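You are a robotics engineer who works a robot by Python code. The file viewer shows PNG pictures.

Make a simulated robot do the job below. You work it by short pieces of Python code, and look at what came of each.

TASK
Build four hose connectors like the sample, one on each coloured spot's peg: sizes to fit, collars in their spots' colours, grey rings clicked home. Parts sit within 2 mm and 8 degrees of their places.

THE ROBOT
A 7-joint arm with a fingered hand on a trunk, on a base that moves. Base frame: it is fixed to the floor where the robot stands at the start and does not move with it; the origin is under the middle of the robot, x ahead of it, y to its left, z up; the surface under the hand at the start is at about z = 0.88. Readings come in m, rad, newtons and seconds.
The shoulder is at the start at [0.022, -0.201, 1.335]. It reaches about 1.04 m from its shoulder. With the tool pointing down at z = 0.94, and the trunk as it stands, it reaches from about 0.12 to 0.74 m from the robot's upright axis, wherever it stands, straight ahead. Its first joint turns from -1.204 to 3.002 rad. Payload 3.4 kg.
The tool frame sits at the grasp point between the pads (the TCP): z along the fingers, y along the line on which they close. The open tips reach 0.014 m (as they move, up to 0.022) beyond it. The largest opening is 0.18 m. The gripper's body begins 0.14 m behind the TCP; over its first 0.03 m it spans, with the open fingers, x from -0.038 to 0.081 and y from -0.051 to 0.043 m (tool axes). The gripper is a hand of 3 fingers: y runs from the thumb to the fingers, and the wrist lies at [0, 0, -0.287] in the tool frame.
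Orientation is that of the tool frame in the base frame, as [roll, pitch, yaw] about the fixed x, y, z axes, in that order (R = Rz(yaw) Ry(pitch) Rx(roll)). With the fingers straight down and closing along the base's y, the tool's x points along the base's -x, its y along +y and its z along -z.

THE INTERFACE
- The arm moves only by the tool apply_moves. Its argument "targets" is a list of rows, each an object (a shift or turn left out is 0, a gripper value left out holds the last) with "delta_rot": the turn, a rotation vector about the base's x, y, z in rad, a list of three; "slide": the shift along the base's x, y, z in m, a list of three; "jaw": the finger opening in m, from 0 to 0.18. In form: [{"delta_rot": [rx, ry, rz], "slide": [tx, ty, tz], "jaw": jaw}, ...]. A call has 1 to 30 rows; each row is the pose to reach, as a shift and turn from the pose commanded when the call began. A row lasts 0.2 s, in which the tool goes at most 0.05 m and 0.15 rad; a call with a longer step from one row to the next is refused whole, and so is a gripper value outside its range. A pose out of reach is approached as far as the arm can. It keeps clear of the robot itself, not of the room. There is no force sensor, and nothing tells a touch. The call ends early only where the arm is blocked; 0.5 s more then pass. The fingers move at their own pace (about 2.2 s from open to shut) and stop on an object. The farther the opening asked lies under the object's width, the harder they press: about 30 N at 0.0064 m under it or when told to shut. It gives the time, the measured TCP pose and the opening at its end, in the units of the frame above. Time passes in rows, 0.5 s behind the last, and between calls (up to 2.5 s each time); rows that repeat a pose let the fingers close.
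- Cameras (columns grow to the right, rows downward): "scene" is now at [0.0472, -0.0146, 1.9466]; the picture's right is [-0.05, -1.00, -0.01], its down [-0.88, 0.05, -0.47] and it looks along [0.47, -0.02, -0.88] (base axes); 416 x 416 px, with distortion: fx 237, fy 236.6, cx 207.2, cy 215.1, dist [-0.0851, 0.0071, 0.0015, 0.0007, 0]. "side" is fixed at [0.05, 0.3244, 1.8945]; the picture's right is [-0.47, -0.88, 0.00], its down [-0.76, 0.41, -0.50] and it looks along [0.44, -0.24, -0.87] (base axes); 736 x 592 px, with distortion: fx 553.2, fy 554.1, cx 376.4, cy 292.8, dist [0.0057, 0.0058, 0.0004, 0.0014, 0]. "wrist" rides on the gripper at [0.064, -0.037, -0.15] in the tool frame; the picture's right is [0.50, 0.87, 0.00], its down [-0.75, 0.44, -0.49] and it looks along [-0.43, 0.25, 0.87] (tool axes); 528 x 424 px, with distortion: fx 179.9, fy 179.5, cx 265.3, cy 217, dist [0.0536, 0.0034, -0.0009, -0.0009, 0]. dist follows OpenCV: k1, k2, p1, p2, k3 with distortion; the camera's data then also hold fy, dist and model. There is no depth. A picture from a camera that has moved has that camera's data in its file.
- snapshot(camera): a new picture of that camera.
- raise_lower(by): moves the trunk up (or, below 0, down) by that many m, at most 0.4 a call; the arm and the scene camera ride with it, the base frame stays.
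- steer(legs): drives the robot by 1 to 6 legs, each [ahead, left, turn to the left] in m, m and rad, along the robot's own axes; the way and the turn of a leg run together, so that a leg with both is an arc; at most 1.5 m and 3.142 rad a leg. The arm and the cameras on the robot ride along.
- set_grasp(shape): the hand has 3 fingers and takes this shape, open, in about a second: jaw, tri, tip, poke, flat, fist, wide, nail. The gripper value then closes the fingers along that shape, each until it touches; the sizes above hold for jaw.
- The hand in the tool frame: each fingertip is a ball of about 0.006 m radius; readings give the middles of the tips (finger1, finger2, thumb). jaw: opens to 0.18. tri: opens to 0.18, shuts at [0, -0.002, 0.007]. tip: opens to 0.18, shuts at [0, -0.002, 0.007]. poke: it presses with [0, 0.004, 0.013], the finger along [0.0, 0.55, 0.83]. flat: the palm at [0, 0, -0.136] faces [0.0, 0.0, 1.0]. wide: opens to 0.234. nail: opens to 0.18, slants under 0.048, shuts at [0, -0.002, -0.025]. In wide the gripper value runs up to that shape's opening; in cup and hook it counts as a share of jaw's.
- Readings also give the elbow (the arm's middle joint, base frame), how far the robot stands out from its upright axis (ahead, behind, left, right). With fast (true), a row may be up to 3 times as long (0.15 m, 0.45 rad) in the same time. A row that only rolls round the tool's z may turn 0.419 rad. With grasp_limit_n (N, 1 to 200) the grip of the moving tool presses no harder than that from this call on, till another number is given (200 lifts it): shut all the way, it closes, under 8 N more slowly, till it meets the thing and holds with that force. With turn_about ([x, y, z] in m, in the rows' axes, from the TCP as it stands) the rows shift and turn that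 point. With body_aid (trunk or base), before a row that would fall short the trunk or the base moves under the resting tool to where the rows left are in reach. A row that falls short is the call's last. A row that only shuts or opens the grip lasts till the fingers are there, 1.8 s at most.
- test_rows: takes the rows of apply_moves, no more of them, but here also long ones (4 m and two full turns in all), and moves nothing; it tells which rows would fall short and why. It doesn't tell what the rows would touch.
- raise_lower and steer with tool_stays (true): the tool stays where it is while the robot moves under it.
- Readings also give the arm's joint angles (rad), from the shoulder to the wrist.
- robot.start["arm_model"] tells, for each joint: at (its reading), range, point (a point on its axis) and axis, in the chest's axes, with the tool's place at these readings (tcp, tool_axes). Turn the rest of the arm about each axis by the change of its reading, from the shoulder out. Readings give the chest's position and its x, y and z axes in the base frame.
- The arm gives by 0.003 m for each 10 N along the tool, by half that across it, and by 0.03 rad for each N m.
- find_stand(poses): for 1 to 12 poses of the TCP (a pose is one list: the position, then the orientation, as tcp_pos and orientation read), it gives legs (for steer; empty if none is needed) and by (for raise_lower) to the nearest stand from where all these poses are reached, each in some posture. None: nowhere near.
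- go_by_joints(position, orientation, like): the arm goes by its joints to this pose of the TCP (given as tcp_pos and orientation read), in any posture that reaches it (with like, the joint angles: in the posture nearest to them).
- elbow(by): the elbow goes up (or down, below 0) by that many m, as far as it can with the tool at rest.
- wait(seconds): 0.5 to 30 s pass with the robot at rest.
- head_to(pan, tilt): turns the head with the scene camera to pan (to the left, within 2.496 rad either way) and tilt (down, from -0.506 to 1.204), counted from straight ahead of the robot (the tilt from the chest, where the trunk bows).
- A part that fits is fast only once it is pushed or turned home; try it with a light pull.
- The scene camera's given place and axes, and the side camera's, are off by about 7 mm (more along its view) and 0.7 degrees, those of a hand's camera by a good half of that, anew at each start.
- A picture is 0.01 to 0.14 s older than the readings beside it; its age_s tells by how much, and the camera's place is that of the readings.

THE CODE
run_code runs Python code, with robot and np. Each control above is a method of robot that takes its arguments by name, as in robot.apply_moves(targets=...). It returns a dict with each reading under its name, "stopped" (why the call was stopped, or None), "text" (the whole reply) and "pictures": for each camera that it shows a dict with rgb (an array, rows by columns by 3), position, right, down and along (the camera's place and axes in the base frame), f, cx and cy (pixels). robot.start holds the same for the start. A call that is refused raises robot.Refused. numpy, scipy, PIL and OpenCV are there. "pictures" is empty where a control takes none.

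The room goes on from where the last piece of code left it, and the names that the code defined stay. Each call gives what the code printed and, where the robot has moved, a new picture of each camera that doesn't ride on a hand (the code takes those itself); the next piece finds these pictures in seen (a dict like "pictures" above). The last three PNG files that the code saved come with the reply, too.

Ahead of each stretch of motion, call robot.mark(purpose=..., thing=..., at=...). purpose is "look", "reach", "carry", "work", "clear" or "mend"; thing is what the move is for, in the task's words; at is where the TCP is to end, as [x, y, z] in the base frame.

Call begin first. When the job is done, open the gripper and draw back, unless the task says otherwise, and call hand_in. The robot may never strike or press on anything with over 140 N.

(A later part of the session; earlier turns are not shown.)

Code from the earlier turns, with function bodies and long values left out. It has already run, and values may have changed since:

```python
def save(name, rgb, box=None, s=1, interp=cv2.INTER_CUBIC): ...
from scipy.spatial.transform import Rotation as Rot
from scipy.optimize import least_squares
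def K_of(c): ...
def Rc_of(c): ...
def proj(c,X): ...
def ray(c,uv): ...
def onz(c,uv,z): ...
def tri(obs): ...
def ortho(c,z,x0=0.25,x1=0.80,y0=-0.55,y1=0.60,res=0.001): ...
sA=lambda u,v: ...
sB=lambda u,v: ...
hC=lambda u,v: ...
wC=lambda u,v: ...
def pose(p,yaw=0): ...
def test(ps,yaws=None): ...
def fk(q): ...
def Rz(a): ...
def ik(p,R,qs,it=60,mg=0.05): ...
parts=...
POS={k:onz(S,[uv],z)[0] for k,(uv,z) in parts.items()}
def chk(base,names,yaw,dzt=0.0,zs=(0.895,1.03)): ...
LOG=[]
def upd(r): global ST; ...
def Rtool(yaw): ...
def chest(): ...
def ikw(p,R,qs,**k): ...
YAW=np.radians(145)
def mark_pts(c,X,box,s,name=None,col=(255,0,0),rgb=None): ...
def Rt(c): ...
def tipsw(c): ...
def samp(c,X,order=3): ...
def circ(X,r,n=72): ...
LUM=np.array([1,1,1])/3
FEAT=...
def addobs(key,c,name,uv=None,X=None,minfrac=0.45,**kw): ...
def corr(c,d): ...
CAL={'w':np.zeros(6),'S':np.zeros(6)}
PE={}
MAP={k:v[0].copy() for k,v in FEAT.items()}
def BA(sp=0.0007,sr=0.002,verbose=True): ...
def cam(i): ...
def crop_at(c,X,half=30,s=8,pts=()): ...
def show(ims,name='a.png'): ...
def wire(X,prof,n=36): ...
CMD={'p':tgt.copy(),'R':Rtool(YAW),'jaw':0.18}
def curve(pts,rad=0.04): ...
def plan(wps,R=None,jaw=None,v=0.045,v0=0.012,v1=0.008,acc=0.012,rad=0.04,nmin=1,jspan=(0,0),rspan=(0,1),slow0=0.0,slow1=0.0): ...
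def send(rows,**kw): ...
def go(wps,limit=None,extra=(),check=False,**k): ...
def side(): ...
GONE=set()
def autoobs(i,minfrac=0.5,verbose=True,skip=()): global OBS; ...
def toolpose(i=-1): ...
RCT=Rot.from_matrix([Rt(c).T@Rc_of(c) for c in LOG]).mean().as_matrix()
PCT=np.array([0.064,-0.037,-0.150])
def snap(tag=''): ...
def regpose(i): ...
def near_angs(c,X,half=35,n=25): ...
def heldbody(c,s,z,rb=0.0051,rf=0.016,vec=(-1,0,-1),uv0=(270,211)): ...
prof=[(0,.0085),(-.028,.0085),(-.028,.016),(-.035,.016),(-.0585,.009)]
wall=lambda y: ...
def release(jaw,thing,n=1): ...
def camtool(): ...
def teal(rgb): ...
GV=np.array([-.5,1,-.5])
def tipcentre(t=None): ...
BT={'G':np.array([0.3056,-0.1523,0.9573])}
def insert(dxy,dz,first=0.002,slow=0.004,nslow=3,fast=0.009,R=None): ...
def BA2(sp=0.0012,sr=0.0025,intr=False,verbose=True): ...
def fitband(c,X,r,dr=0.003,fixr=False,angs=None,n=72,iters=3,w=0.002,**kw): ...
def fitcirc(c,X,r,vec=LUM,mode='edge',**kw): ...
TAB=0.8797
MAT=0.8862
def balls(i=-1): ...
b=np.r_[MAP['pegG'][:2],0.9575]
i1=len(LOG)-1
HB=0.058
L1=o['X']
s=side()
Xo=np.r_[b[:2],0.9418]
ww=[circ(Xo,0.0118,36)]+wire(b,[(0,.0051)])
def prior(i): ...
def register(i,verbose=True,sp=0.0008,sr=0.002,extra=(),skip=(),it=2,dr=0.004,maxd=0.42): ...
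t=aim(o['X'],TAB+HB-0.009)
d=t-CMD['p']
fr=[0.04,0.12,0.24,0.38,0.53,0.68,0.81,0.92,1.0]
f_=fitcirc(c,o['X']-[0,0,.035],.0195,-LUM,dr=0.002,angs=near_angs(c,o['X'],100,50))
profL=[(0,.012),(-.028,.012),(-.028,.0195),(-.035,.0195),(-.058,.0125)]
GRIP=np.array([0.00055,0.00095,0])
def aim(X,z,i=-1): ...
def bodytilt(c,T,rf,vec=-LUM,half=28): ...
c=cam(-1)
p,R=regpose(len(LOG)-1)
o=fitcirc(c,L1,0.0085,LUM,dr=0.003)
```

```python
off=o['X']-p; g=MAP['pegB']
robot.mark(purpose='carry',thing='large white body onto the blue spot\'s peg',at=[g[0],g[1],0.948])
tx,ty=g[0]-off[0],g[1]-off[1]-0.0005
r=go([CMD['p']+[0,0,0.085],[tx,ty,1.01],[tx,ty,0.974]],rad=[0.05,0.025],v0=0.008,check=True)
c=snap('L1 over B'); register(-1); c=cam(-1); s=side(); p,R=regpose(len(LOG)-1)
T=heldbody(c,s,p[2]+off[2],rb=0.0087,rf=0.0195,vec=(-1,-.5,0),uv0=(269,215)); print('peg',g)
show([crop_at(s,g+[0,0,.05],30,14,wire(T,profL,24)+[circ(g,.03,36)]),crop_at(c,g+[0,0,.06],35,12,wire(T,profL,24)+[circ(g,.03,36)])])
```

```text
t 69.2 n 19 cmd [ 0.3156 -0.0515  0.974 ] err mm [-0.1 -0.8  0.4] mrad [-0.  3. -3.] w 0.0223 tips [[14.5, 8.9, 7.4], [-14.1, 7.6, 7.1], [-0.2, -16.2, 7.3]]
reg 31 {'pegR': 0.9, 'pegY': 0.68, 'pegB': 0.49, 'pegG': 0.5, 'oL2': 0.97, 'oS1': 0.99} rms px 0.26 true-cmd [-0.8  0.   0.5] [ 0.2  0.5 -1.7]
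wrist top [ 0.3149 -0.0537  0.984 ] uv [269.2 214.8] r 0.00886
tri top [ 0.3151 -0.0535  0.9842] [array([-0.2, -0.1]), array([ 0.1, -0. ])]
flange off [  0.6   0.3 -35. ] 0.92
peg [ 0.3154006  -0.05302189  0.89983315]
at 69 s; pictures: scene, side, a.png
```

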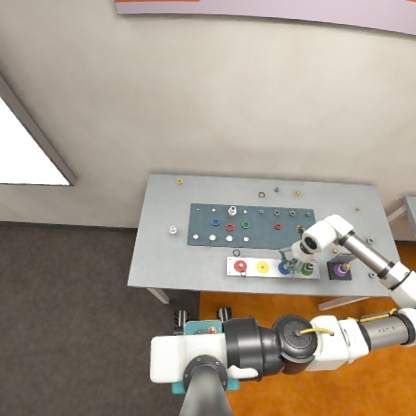

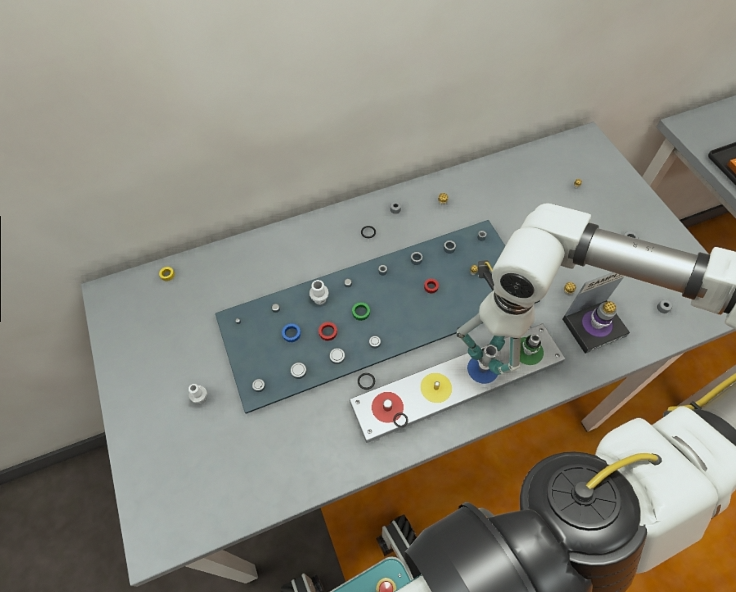

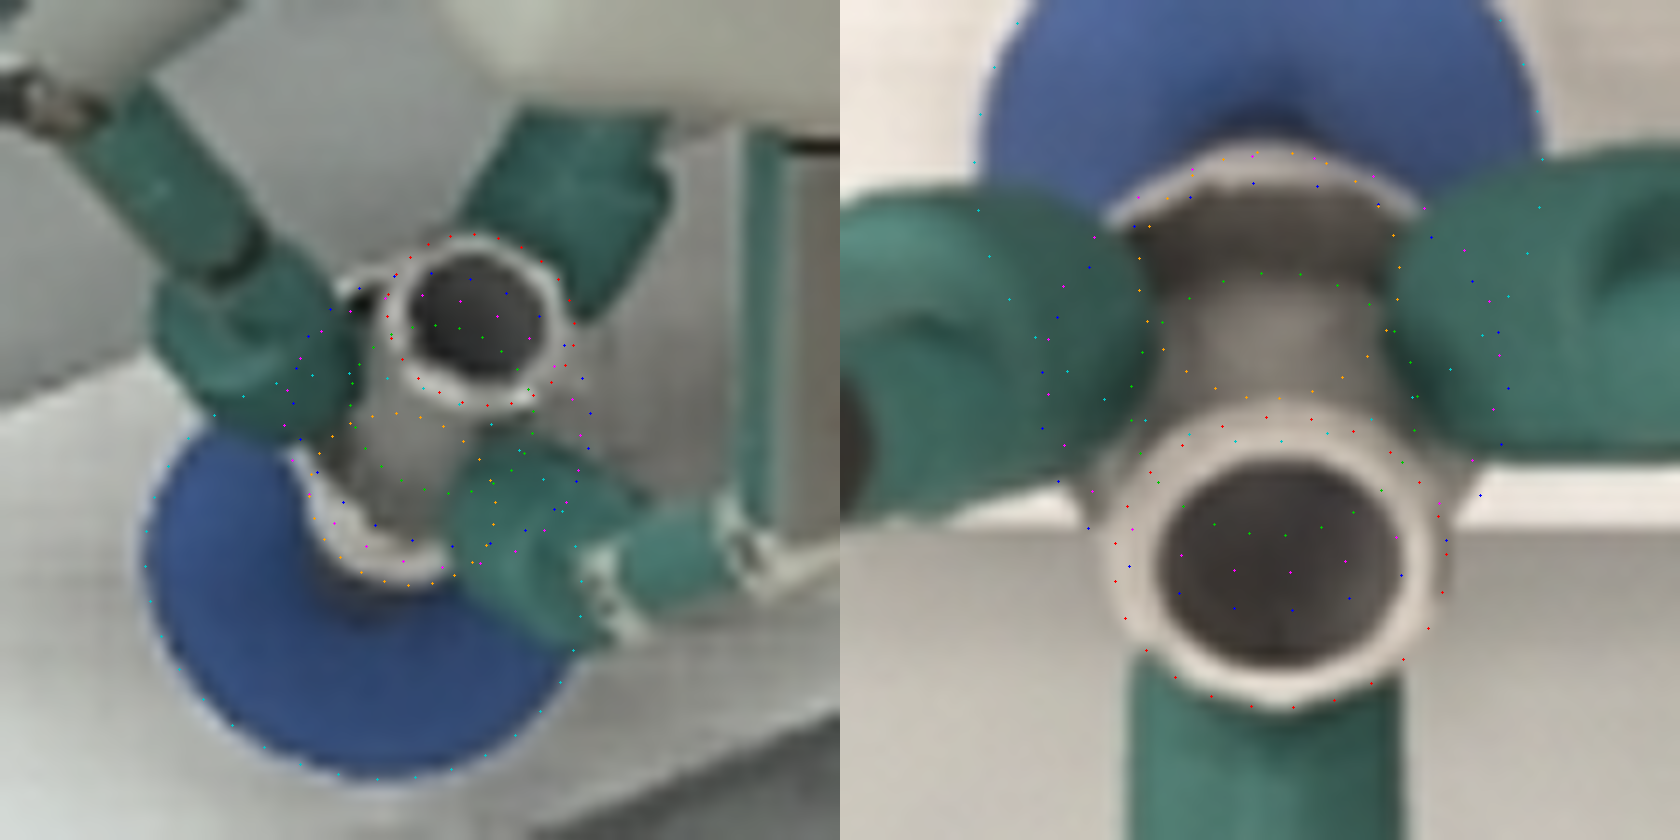

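```python
r=insert((0.0,0.0002),0.0274,first=0.003,slow=0.0035)
c=snap('L1 down'); register(-1); c=cam(-1); s=side(); p,R=regpose(len(LOG)-1)
T=heldbody(c,s,0.9575,rb=0.0087,rf=0.0195,vec=(-1,-.5,0),uv0=(269,215))
CV={'B':np.array([-.5,-.2,.7]),'R':np.array([1,-.5,-.5]),'Y':np.array([.5,.5,-1]),'G':GV}
HC=0.0098
o=fitcirc(cam('S'),POS['colB']*[1,1,0]+[0,0,MAT+HC],0.0128,CV['B']+LUM*.5,dr=0.003); print('colB',o['X'],o['r'],o['frac']); POS['colB']=o['X']
```

```text
t 70.9 n 7 cmd [ 0.3156 -0.0513  0.9466] err mm [-1.  0.  0.] mrad [-1.  1. -3.] w 0.0223 tips [[14.5, 8.9, 7.4], [-13.6, 8.9, 7.0], [0.4, -15.1, 6.8]]
reg 32 {'pegR': 0.78, 'pegY': 0.56, 'pegB': 0.42, 'pegG': 0.47, 'oL2': 0.96, 'oS1': 1.0} rms px 0.28 true-cmd [-1.4  0.4  0.3] [-1.8 -8.2 -2. ]
wrist top [ 0.3147 -0.0532  0.9575] uv [269.3 214.9] r 0.0088
tri top [ 0.3146 -0.0532  0.9572] [array([-0.1, -0. ]), array([ 0., -0.])]
flange off [  0.2   0.3 -35. ] 1.0
colB [0.56389452 0.24237032 0.896     ] 0.01267190899687928 1.0
at 71 s; pictures: scene, side
```

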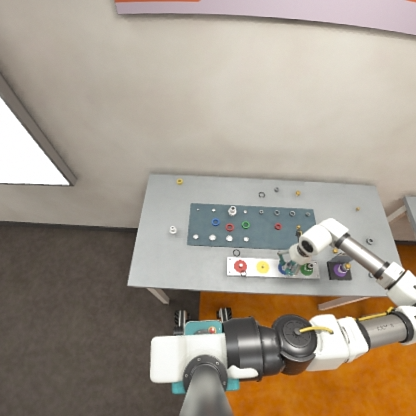

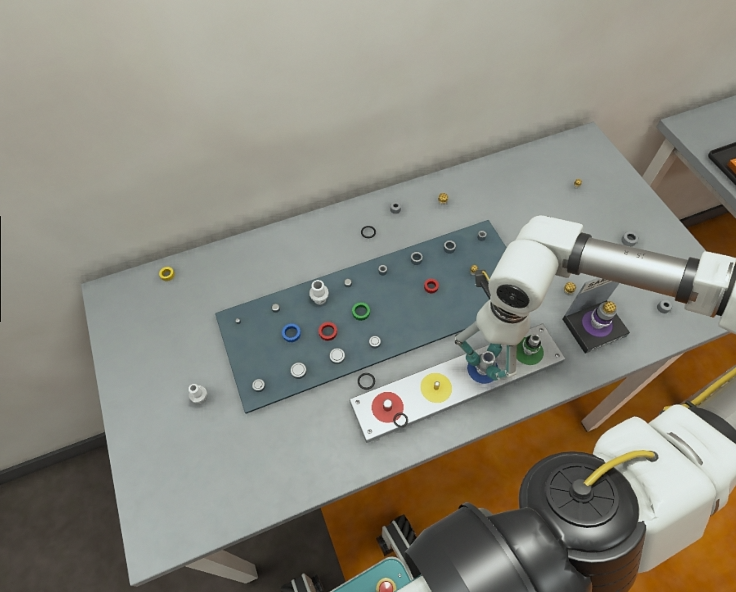

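```python
release(0.042,'large white body on the blue peg')
c=snap('L1 released'); register(-1); o=fitcirc(cam(-1),np.r_[g[:2],0.9575],0.0087,LUM,dr=0.003); BT['B']=o['X']; print('body B',o['X'],o['r'])
X=POS['colB']
robot.mark(purpose='reach',thing='large blue collar',at=[X[0],X[1],MAT+0.014])
r=go([CMD['p']+[0,0,0.055],[X[0],X[1],0.995],[X[0],X[1],0.925]],R=Rtool(np.radians(175)),jaw=0.052,jspan=(0.2,1),rspan=(0.2,0.7),rad=[0.025,0.04],check=True)
c=snap('over colB'); register(-1); c=cam(-1); save('a.png',c['rgb'],None,2)
def fitcollar(c,X,col,ri,ro,dr=0.003,k=0.3):
    v=CV[col]+LUM*k
    oi=fitcirc(c,X,ri,v,dr=dr); oo=fitcirc(c,oi['X'],ro,-v,dr=0.002)
    print('collar in',oi['X'].round(4),round(oi['r'],4),round(oi['frac'],2),oi['uv'].round(1),'out',oo['X'].round(4),round(oo['r'],4),round(oo['frac'],2))
    return oi,oo
oi,oo=fitcollar(c,X,'B',0.0128,0.0185)
show([crop_at(c,X,50,10,wire(oi['X'],[(0,.0185),(0,.0128),(-HC,.0185)]))],'b.png')
```

```text
t 72.1 n 1 cmd [ 0.3156 -0.0513  0.9466] err mm [-1.3  0.  -0.4] mrad [-1.  1. -3.] w 0.041 tips [[24.5, 13.9, 6.7], [-23.0, 13.6, 6.9], [0.0, -26.5, 7.7]]
reg 33 {'pegR': 0.78, 'pegY': 0.56, 'pegB': 0.4, 'pegG': 0.42, 'oL2': 0.96, 'oS1': 1.0} rms px 0.28 true-cmd [-1.7  0.5 -0.2] [-1.6 -7.1 -2. ]
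body B [ 0.31469435 -0.05320102  0.9575    ] 0.008800927486184868
t 75.8 n 14 cmd [0.5639 0.2424 0.925 ] err mm [-0.2 -1.4 -1.8] mrad [-4. -2. -1.] w 0.0513 tips [[28.9, 16.4, 7.2], [-27.2, 16.2, 7.3], [0.1, -31.5, 7.8]]
reg 34 {'pegR': 0.53, 'pegY': 0.74, 'oL2': 0.43} rms px 0.30 true-cmd [-1.  -0.1 -0.7] [-7.4 -1.1 -7.5]
collar in [0.5631 0.2415 0.896 ] 0.013 0.99 [267. 198.] out [0.563  0.2413 0.896 ] 0.0186 0.94
at 76 s; pictures: scene, side, a.png, b.png
```

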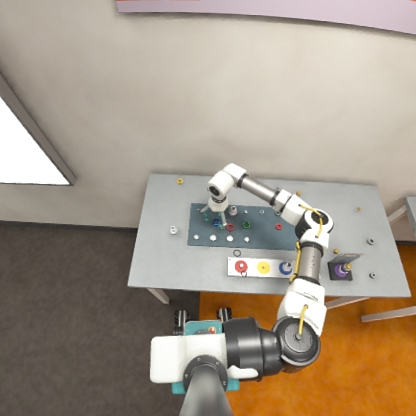

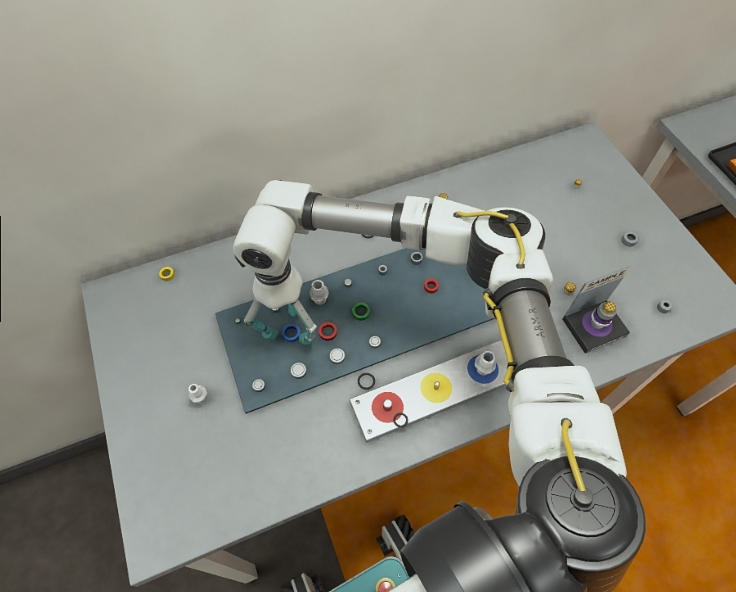

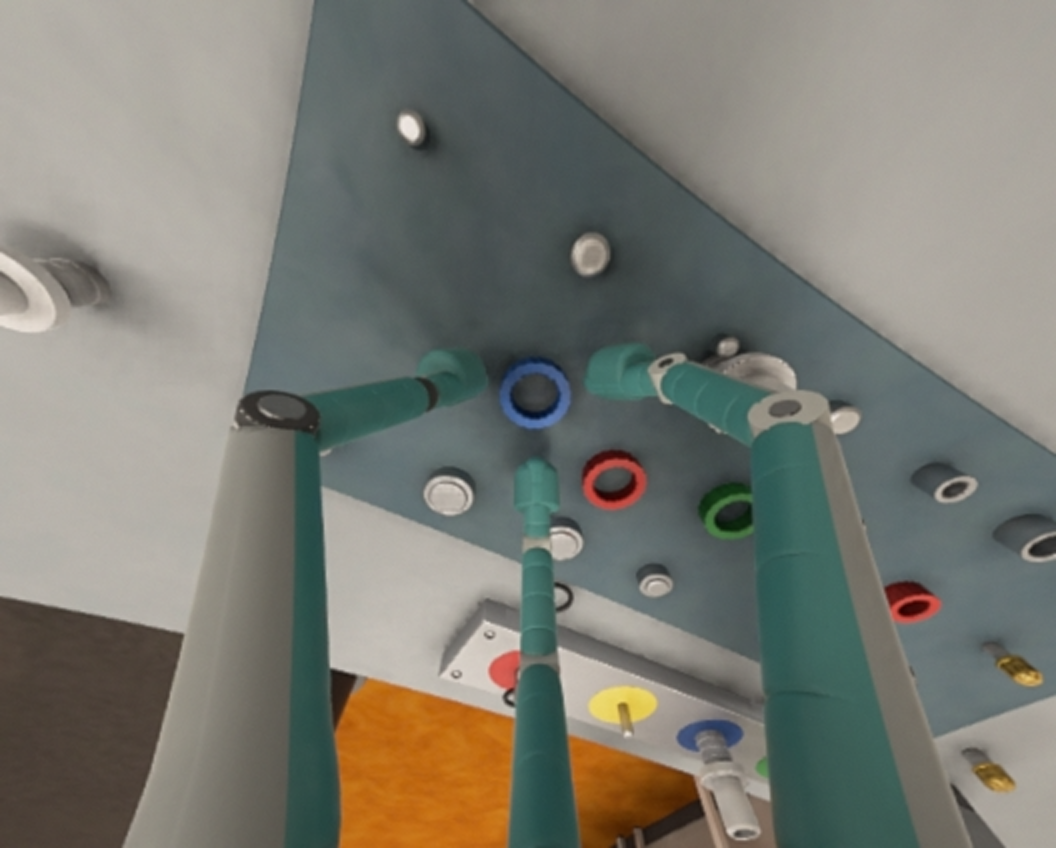

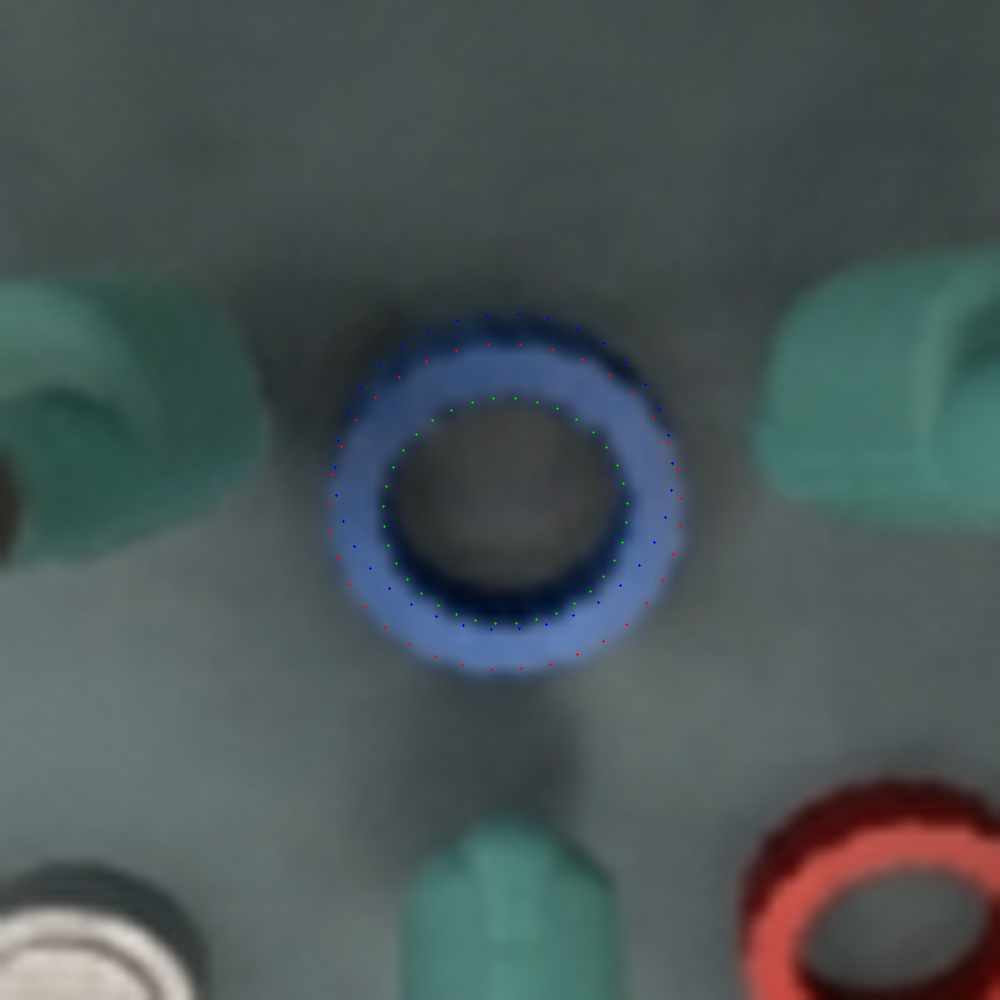

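```python
X=(oi['X']+oo['X'])/2; t=aim(X,MAT+0.0133); print(t)
r=go([[t[0],t[1],0.912],t],v=0.015,v1=0.004,acc=0.005,rad=0.005,jaw=0.048)
c=snap('at colB'); register(-1); c=cam(-1); p,R=regpose(len(LOG)-1)
oi,oo=fitcollar(c,X,'B',0.0128,0.0185); d=oi['X']-(p+R@GRIP); print('off',(d*1000).round(1))
if np.linalg.norm(d[:2])<0.003:
    r=send([{'slide':[float(d[0]),float(d[1]),0.0003],'jaw':0.0}],grasp_limit_n=9)
    c=snap('closed colB'); register(-1); c=cam(-1); p,R=regpose(len(LOG)-1)
    oi,oo=fitcollar(c,X,'B',0.0128,0.0185); print('off',((oi['X']-p)*1000).round(1),tipcentre())
show([crop_at(c,X,50,10)],'b.png')
```

```text
[0.56360428 0.24246471 0.8998587 ]
t 76.8 n 3 cmd [0.5636 0.2425 0.8999] err mm [-0.6 -0.5  2.7] mrad [-2. -2. -3.] w 0.0482 tips [[25.8, 15.0, 7.5], [-26.3, 14.5, 7.0], [-0.1, -29.7, 6.8]]
reg 35 {'pegR': 0.5, 'pegY': 0.72, 'oL2': 0.47} rms px 0.30 true-cmd [-1.9  0.3  2.5] [-6.3 -1.3 -7. ]
collar in [0.5626 0.2414 0.896 ] 0.0131 0.99 [268.2 206.9] out [0.5622 0.2413 0.896 ] 0.0186 0.97
off [ 0.4 -0.4 -6.3]
t 77.7 n 1 cmd [0.564  0.2421 0.9002] err mm [-1.3  1.8  3. ] mrad [ 0. -3. -1.] w 0.0331 tips [[21.2, 12.2, 6.7], [-20.3, 11.8, 6.7], [0.4, -22.5, 7.3]]
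reg 36 {'pegR': 0.47, 'pegY': 0.75, 'oL2': 0.46} rms px 0.29 true-cmd [-1.5  1.7  2.8] [-4.7 -3.2 -6.8]
collar in [0.5619 0.2422 0.896 ] 0.0129 0.99 [267.8 207.9] out [0.5617 0.242  0.896 ] 0.0186 0.96
off [-0.6 -1.6 -7. ] (array([0.00055612, 0.00099043, 0.0069    ]), np.float64(0.023490944683983234))
at 78 s; pictures: scene, side, b.png
```

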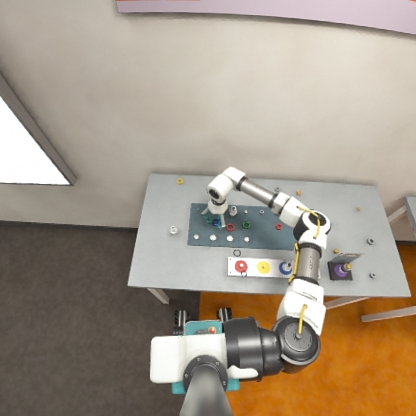

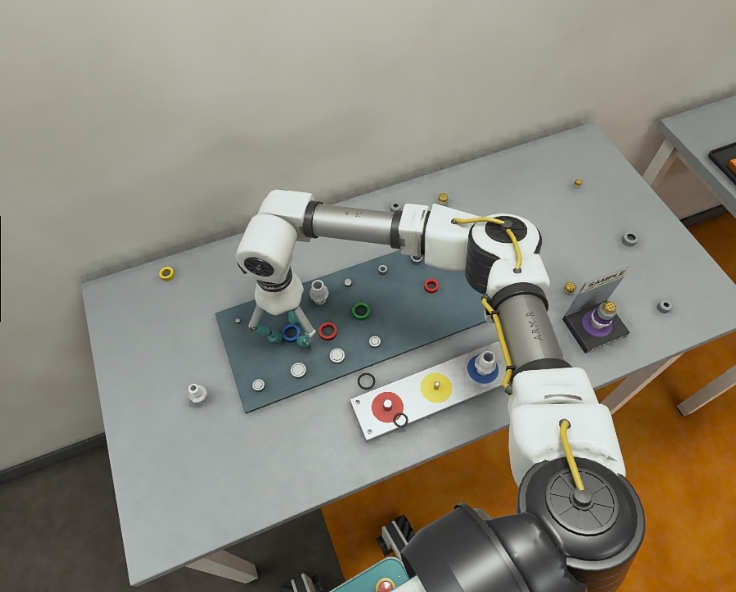

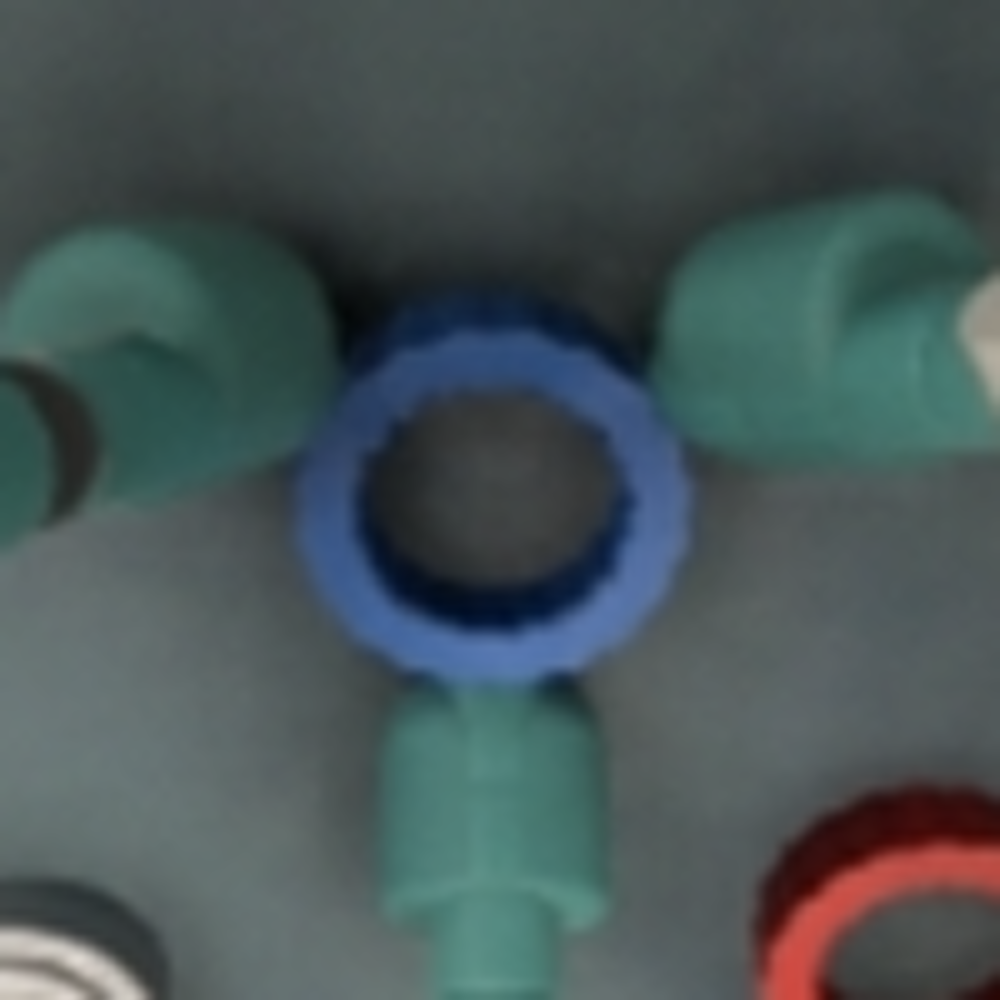

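```python
MAT=0.8878
oi=fitcirc(c,np.r_[oi['X'][:2],MAT+HC],0.0129,CV['B']+LUM*.3,dr=0.003); offT=R.T@(oi['X']-p); print(offT)
b=np.r_[(BT['B'][:2]+MAP['pegB'][:2])/2,0.9575]
Rp=Rtool(YAW); off=Rp@offT
robot.mark(purpose='carry',thing='blue collar onto the blue spot\'s body',at=[b[0],b[1],0.945])
tx,ty=b[0]-off[0]+0.0005,b[1]-off[1]
r=go([CMD['p']+[0,0,0.095],[tx,ty,1.0],[tx,ty,0.977]],R=Rp,rspan=(0.3,0.85),rad=[0.05,0.02],v0=0.005,acc=0.010,check=True)
c=snap('colB over B'); register(-1,skip=('pegG',)); c=cam(-1); p,R=regpose(len(LOG)-1); s=side()
oi,oo=fitcollar(c,p+R@offT,'B',0.0129,0.0186,k=0.1)
o2=fitcirc(s,oi['X'],0.0186,-(CV['B']+LUM*.1),dr=0.002,fixr=True); print('side',o2['X'].round(4),o2['frac'],tri([(c,oo['uv']),(s,o2['uv'])]), 'body',b)
ww=wire(b,[(0,.0115),(0,.0087)])+[circ(oi['X'],.0129,36)]
show([crop_at(c,p-[0,0,.01],35,12,ww),crop_at(s,p-[0,0,.015],20,21,ww)],'b.png')
```

```text
[0.00021035 0.00118954 0.00540155]
t 81.8 n 14 cmd [ 0.3161 -0.052   0.977 ] err mm [-0.2  1.6  0. ] mrad [-4.  6.  4.] w 0.034 tips [[18.8, 11.0, 7.0], [-18.7, 11.9, 6.5], [0.0, -20.6, 6.5]]
reg 37 {'pegR': 0.9, 'pegY': 0.68, 'pegB': 0.47, 'oL2': 0.99, 'oS1': 0.78} rms px 0.27 true-cmd [0.5 1.4 0.4] [-2.9  4.4  4.5]
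collar in [ 0.3157 -0.0517  0.972 ] 0.0129 0.88 [267.8 208.3] out [ 0.3155 -0.0522  0.972 ] 0.018 0.57
side [ 0.3158 -0.0516  0.972 ] 0.6805555555555556 (array([ 0.31569459, -0.05190879,  0.97200238]), [array([-0.3, -0.2]), array([ 0.2, -0. ])]) body [ 0.31504748 -0.05311146  0.9575    ]
at 82 s; pictures: scene, side, b.png
```

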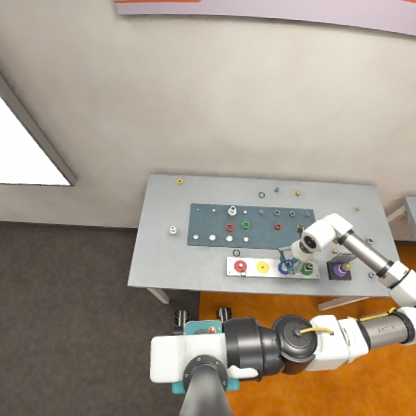

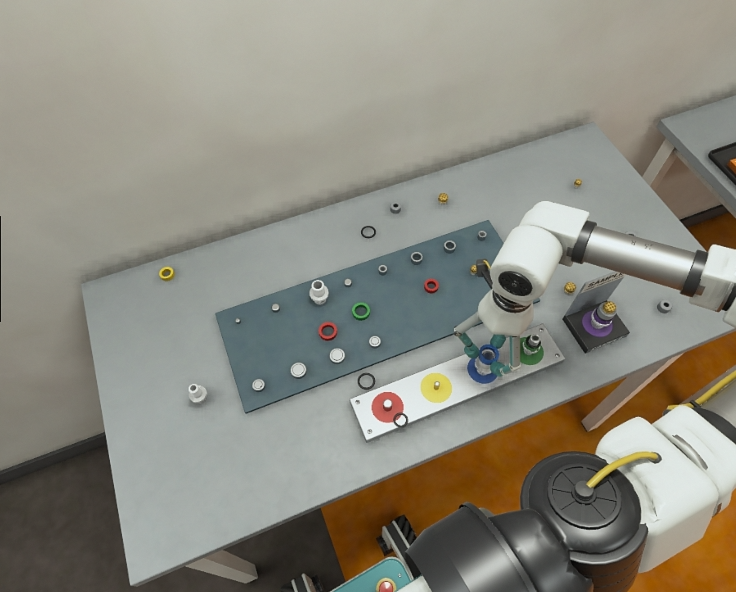

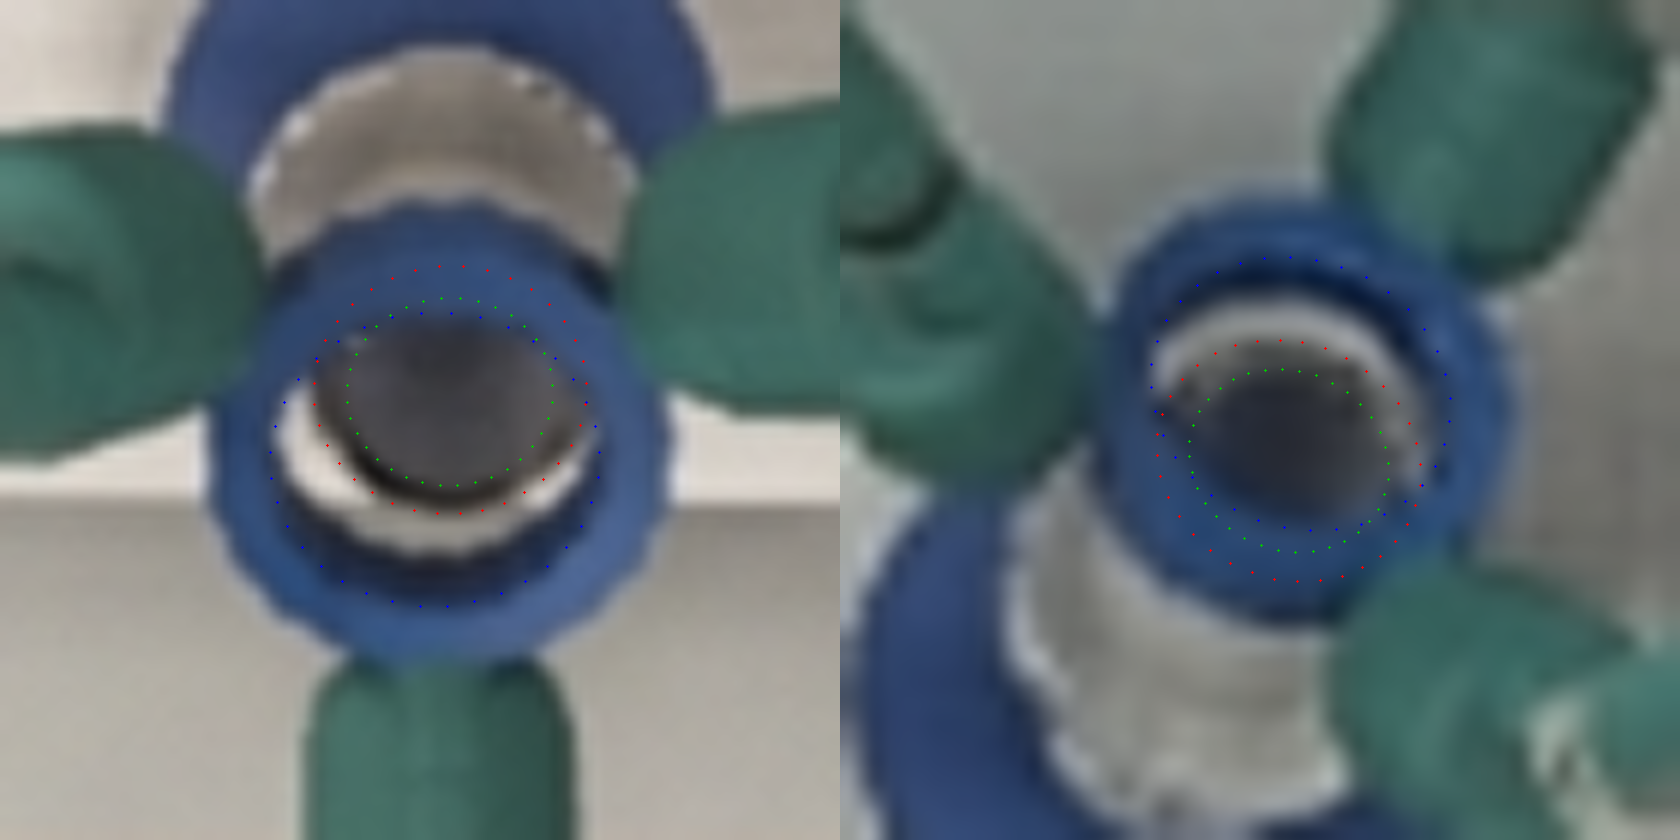

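```python
r=insert((-0.0007,-0.0014),0.0322,first=0.001,slow=0.0035)
c=snap('colB down'); register(-1,skip=('pegG',)); c=cam(-1); p,R=regpose(len(LOG)-1); s=side()
o=fitcirc(c,b,0.0087,LUM,dr=0.002); print('body',o['X'].round(4),p)
ww=wire(b,[(0,.0087),(-0.0177,.0186),(-0.0275,.0186)])
show([crop_at(c,p-[0,0,.0],35,12,ww),crop_at(s,p-[0,0,.005],20,21,ww)],'b.png')
```

```text
t 83.7 n 7 cmd [ 0.3154 -0.0534  0.9448] err mm [ 0.7 -0.3  0.8] mrad [-4.  6.  4.] w 0.0326 tips [[19.2, 11.3, 7.1], [-18.7, 11.9, 6.5], [0.0, -20.6, 6.5]]
reg 38 {'pegR': 0.82, 'pegY': 0.54, 'pegB': 0.36, 'oL2': 0.93, 'oS1': 0.99} rms px 0.28 true-cmd [-0.2  0.4  0. ] [-3.  -2.7  5.7]
body [ 0.3152 -0.0538  0.9575] [ 0.31515184 -0.05300567  0.94484893]
at 84 s; pictures: scene, side, b.png
```

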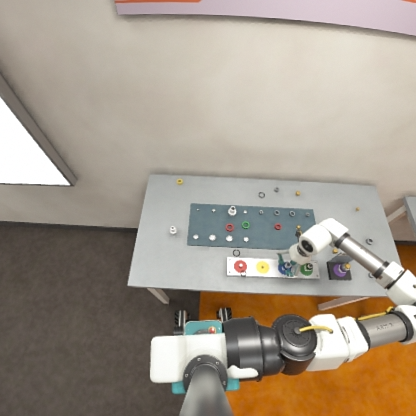

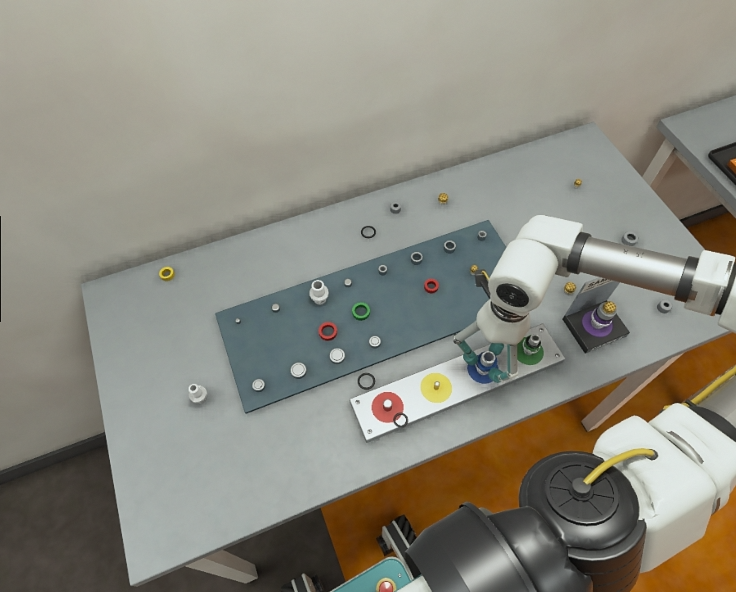

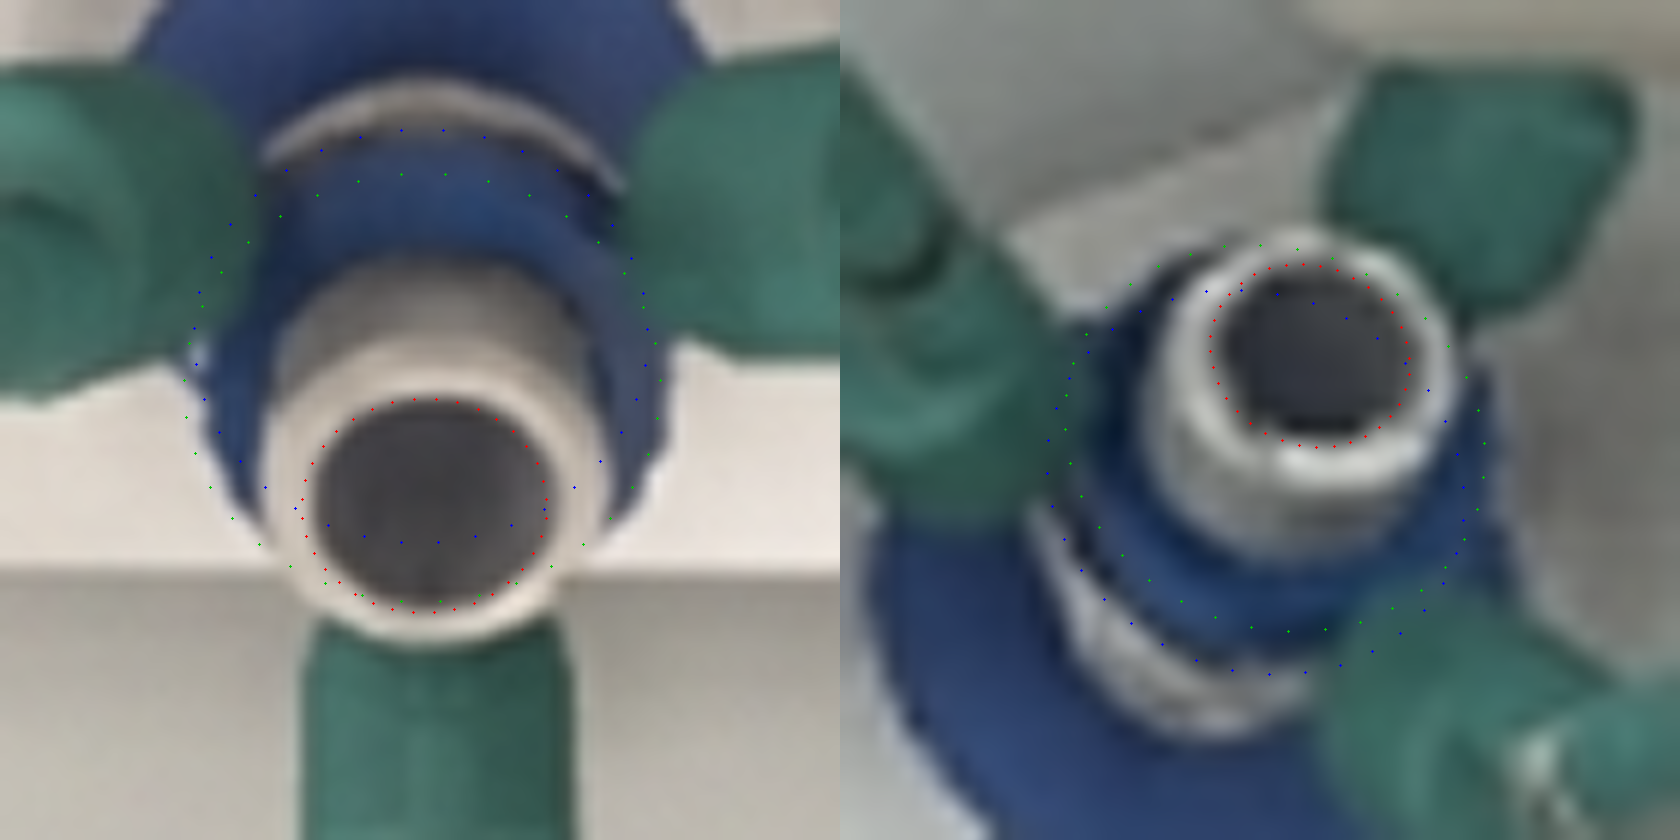

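```python
release(0.05,'blue collar on its body')
c=snap('colB released'); register(-1,skip=('pegG',)); o=fitcirc(cam(-1),b,0.0087,LUM,dr=0.002); print('body B',o['X'].round(4)); BT['B']=o['X']
s=side(); o=fitcirc(s,[0.5198,0.450,TAB+HB],0.0051,LUM,dr=0.003); S1=o['X']; print('S1',S1,o['r'],o['frac'])
robot.mark(purpose='reach',thing='small white body for the yellow spot',at=[S1[0],S1[1],0.929])
r=go([CMD['p']+[0,0,0.055],[S1[0],S1[1],1.0],[S1[0],S1[1],TAB+HB-0.009]],jaw=0.038,jspan=(0.3,1),rad=[0.025,0.04],v1=0.006,acc=0.011,check=True)
c=snap('at S1'); register(-1); c=cam(-1); p,R=regpose(len(LOG)-1)
o=fitcirc(c,S1,0.0052,LUM,dr=0.004); d=o['X']-(p+R@GRIP); print(o['X'],o['r'],o['frac'],o['uv'],'off',(d*1000).round(1),bodytilt(c,o['X'],.016))
if o['frac']>0.9 and np.linalg.norm(d[:2])<0.004:
    r=send([{'slide':[float(d[0]),float(d[1]),0.0],'jaw':0.032},{'slide':[float(d[0]),float(d[1]),0.0],'jaw':0.0}],grasp_limit_n=7)
    c=snap('closed S1'); register(-1); c=cam(-1); p,R=regpose(len(LOG)-1)
    o=fitcirc(c,S1,0.0052,LUM,dr=0.003); off=o['X']-p; print(o['X'],o['uv'],'offset',(off*1000).round(1),bodytilt(c,o['X'],.016),tipcentre())
show([crop_at(c,p,50,10,wire(o['X'],prof,24))],'b.png')
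```

```text
t 84.8 n 1 cmd [ 0.3154 -0.0534  0.9448] err mm [ 0.6 -0.3  0.7] mrad [-4.  6.  4.] w 0.0507 tips [[27.2, 16.3, 7.4], [-27.0, 16.2, 6.7], [0.0, -31.2, 6.6]]
reg 39 {'pegR': 0.78, 'pegY': 0.51, 'pegB': 0.38, 'oL2': 0.94, 'oS1': 0.81} rms px 0.29 true-cmd [-0.3  0.4  0.1] [-3.3 -2.5  5.5]
body B [ 0.3153 -0.0538  0.9575]
S1 [0.52130009 0.4489398  0.9377    ] 0.005231872613854932 1.0
t 89.4 n 17 cmd [0.5213 0.4489 0.9287] err mm [2.4 1.6 1.1] mrad [ 1. -3.  3.] w 0.037 tips [[21.7, 13.0, 8.3], [-22.2, 12.8, 7.6], [-0.7, -24.9, 7.3]]
reg 40 {'oL2': 1.0} rms px 0.15 true-cmd [0.5 1.2 1.6] [ 0.2 -0.5  1.7]
[0.52073575 0.44825527 0.9377    ] 0.00526784377179635 1.0 [268.89862208 214.8574321 ] off [-1.  -0.8  7.4] (array([-1.8, -0.1]), np.float64(0.9))
t 91.0 n 2 cmd [0.5203 0.4481 0.9287] err mm [1.1 0.2 0.6] mrad [ 1. -3.  3.] w 0.0156 tips [[12.4, 7.4, 6.5], [-10.9, 6.1, 7.4], [-0.3, -12.2, 6.4]]
reg 41 {'oL2': 1.0} rms px 0.13 true-cmd [-0.6 -0.2  1. ] [-0.3 -1.   2.5]
[0.51930105 0.44558935 0.9377    ] [269.41080063 214.43072339] offset [-0.4 -2.4  8. ] (array([0.5, 1.6]), np.float64(0.92)) (array([0.00108087, 0.00081979, 0.00676667]), np.float64(0.013092815745645655))
at 91 s; pictures: scene, side, b.png
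```

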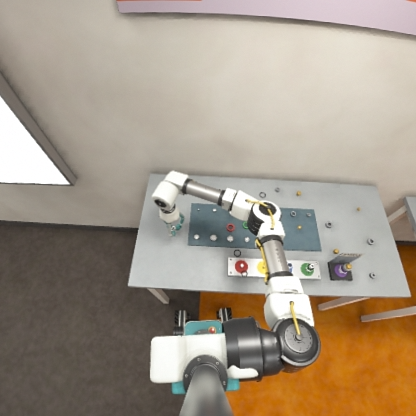

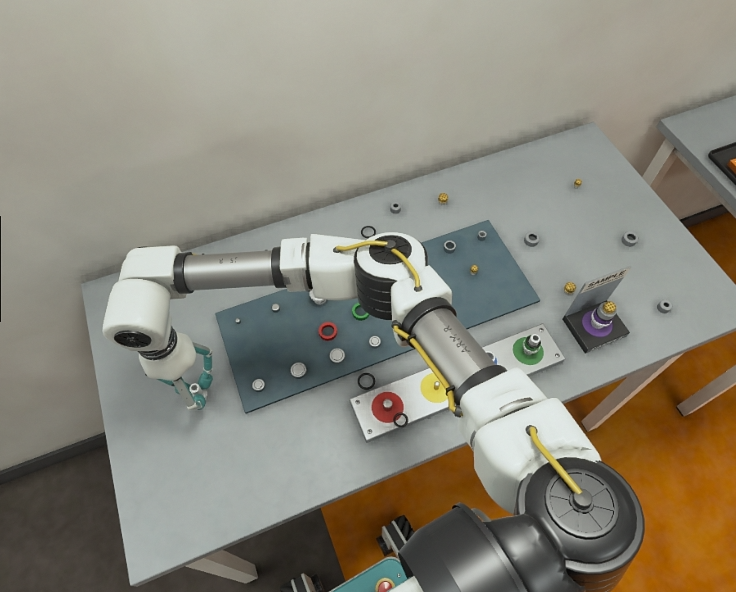

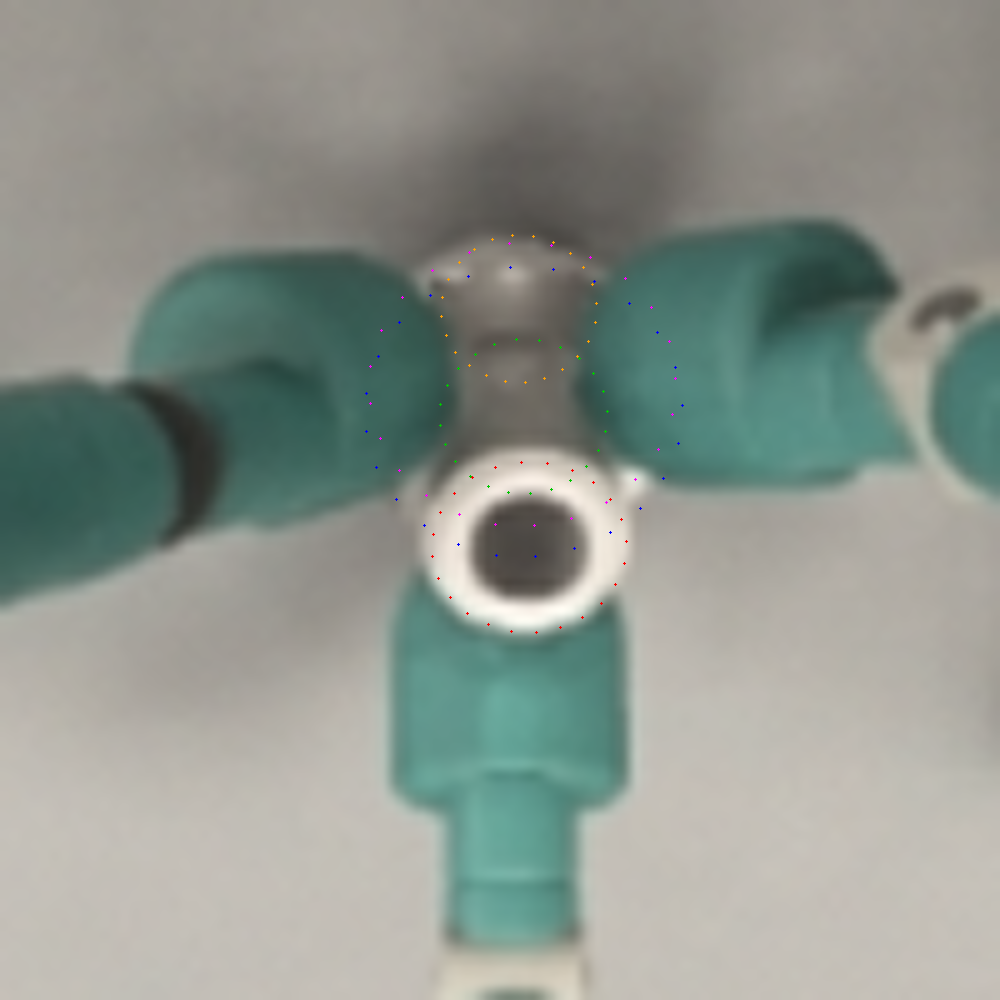

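```python
g=MAP['pegY']; Rfix=Rot.from_rotvec([-0.03,0.004,0]).as_matrix(); off=Rfix@off
robot.mark(purpose='carry',thing='small white body onto the yellow spot\'s peg',at=[g[0],g[1],0.949])
tx,ty=g[0]-off[0],g[1]-off[1]
r=go([CMD['p']+[0,0,0.08],[tx,ty,1.008],[tx,ty,0.9755]],R=Rfix@CMD['R'],rspan=(0.2,0.8),rad=[0.05,0.025],v0=0.008,check=True)
c=snap('S1 over Y'); register(-1,skip=('pegG',)); c=cam(-1); s=side(); p,R=regpose(len(LOG)-1)
T=heldbody(c,s,p[2]+off[2],rb=0.0052,rf=0.016,vec=(.5,.5,-1.3),uv0=(269.4,214.4)); print('peg',g)
show([crop_at(s,g+[0,0,.05],30,14,wire(T,prof,24)+[circ(g,.03,36)]),crop_at(c,g+[0,0,.06],35,12,wire(T,prof,24)+[circ(g,.03,36)])])
```

```text
t 95.2 n 15 cmd [0.3255 0.0487 0.9755] err mm [ 1.8  0.6 -1.7] mrad [-7.  4. -2.] w 0.0156 tips [[12.4, 7.4, 6.5], [-11.0, 7.4, 6.7], [0.3, -12.0, 6.0]]
reg 42 {'pegR': 0.64, 'pegY': 0.49, 'pegB': 0.51, 'oL2': 1.0, 'disc2': 0.68, 'disc3': 1.0} rms px 0.17 true-cmd [ 0.8  1.8 -1.2] [-5.7  4.9 -2.2]
wrist top [0.326  0.0482 0.9824] uv [269.6 214.4] r 0.00532
tri top [0.3265 0.0482 0.9832] [array([-0., -0.]), array([ 0., -0.])]
flange off [  0.6   0.4 -35. ] 0.72
peg [0.32514032 0.04651656 0.8998177 ]
at 95 s; pictures: scene, side, a.png
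```

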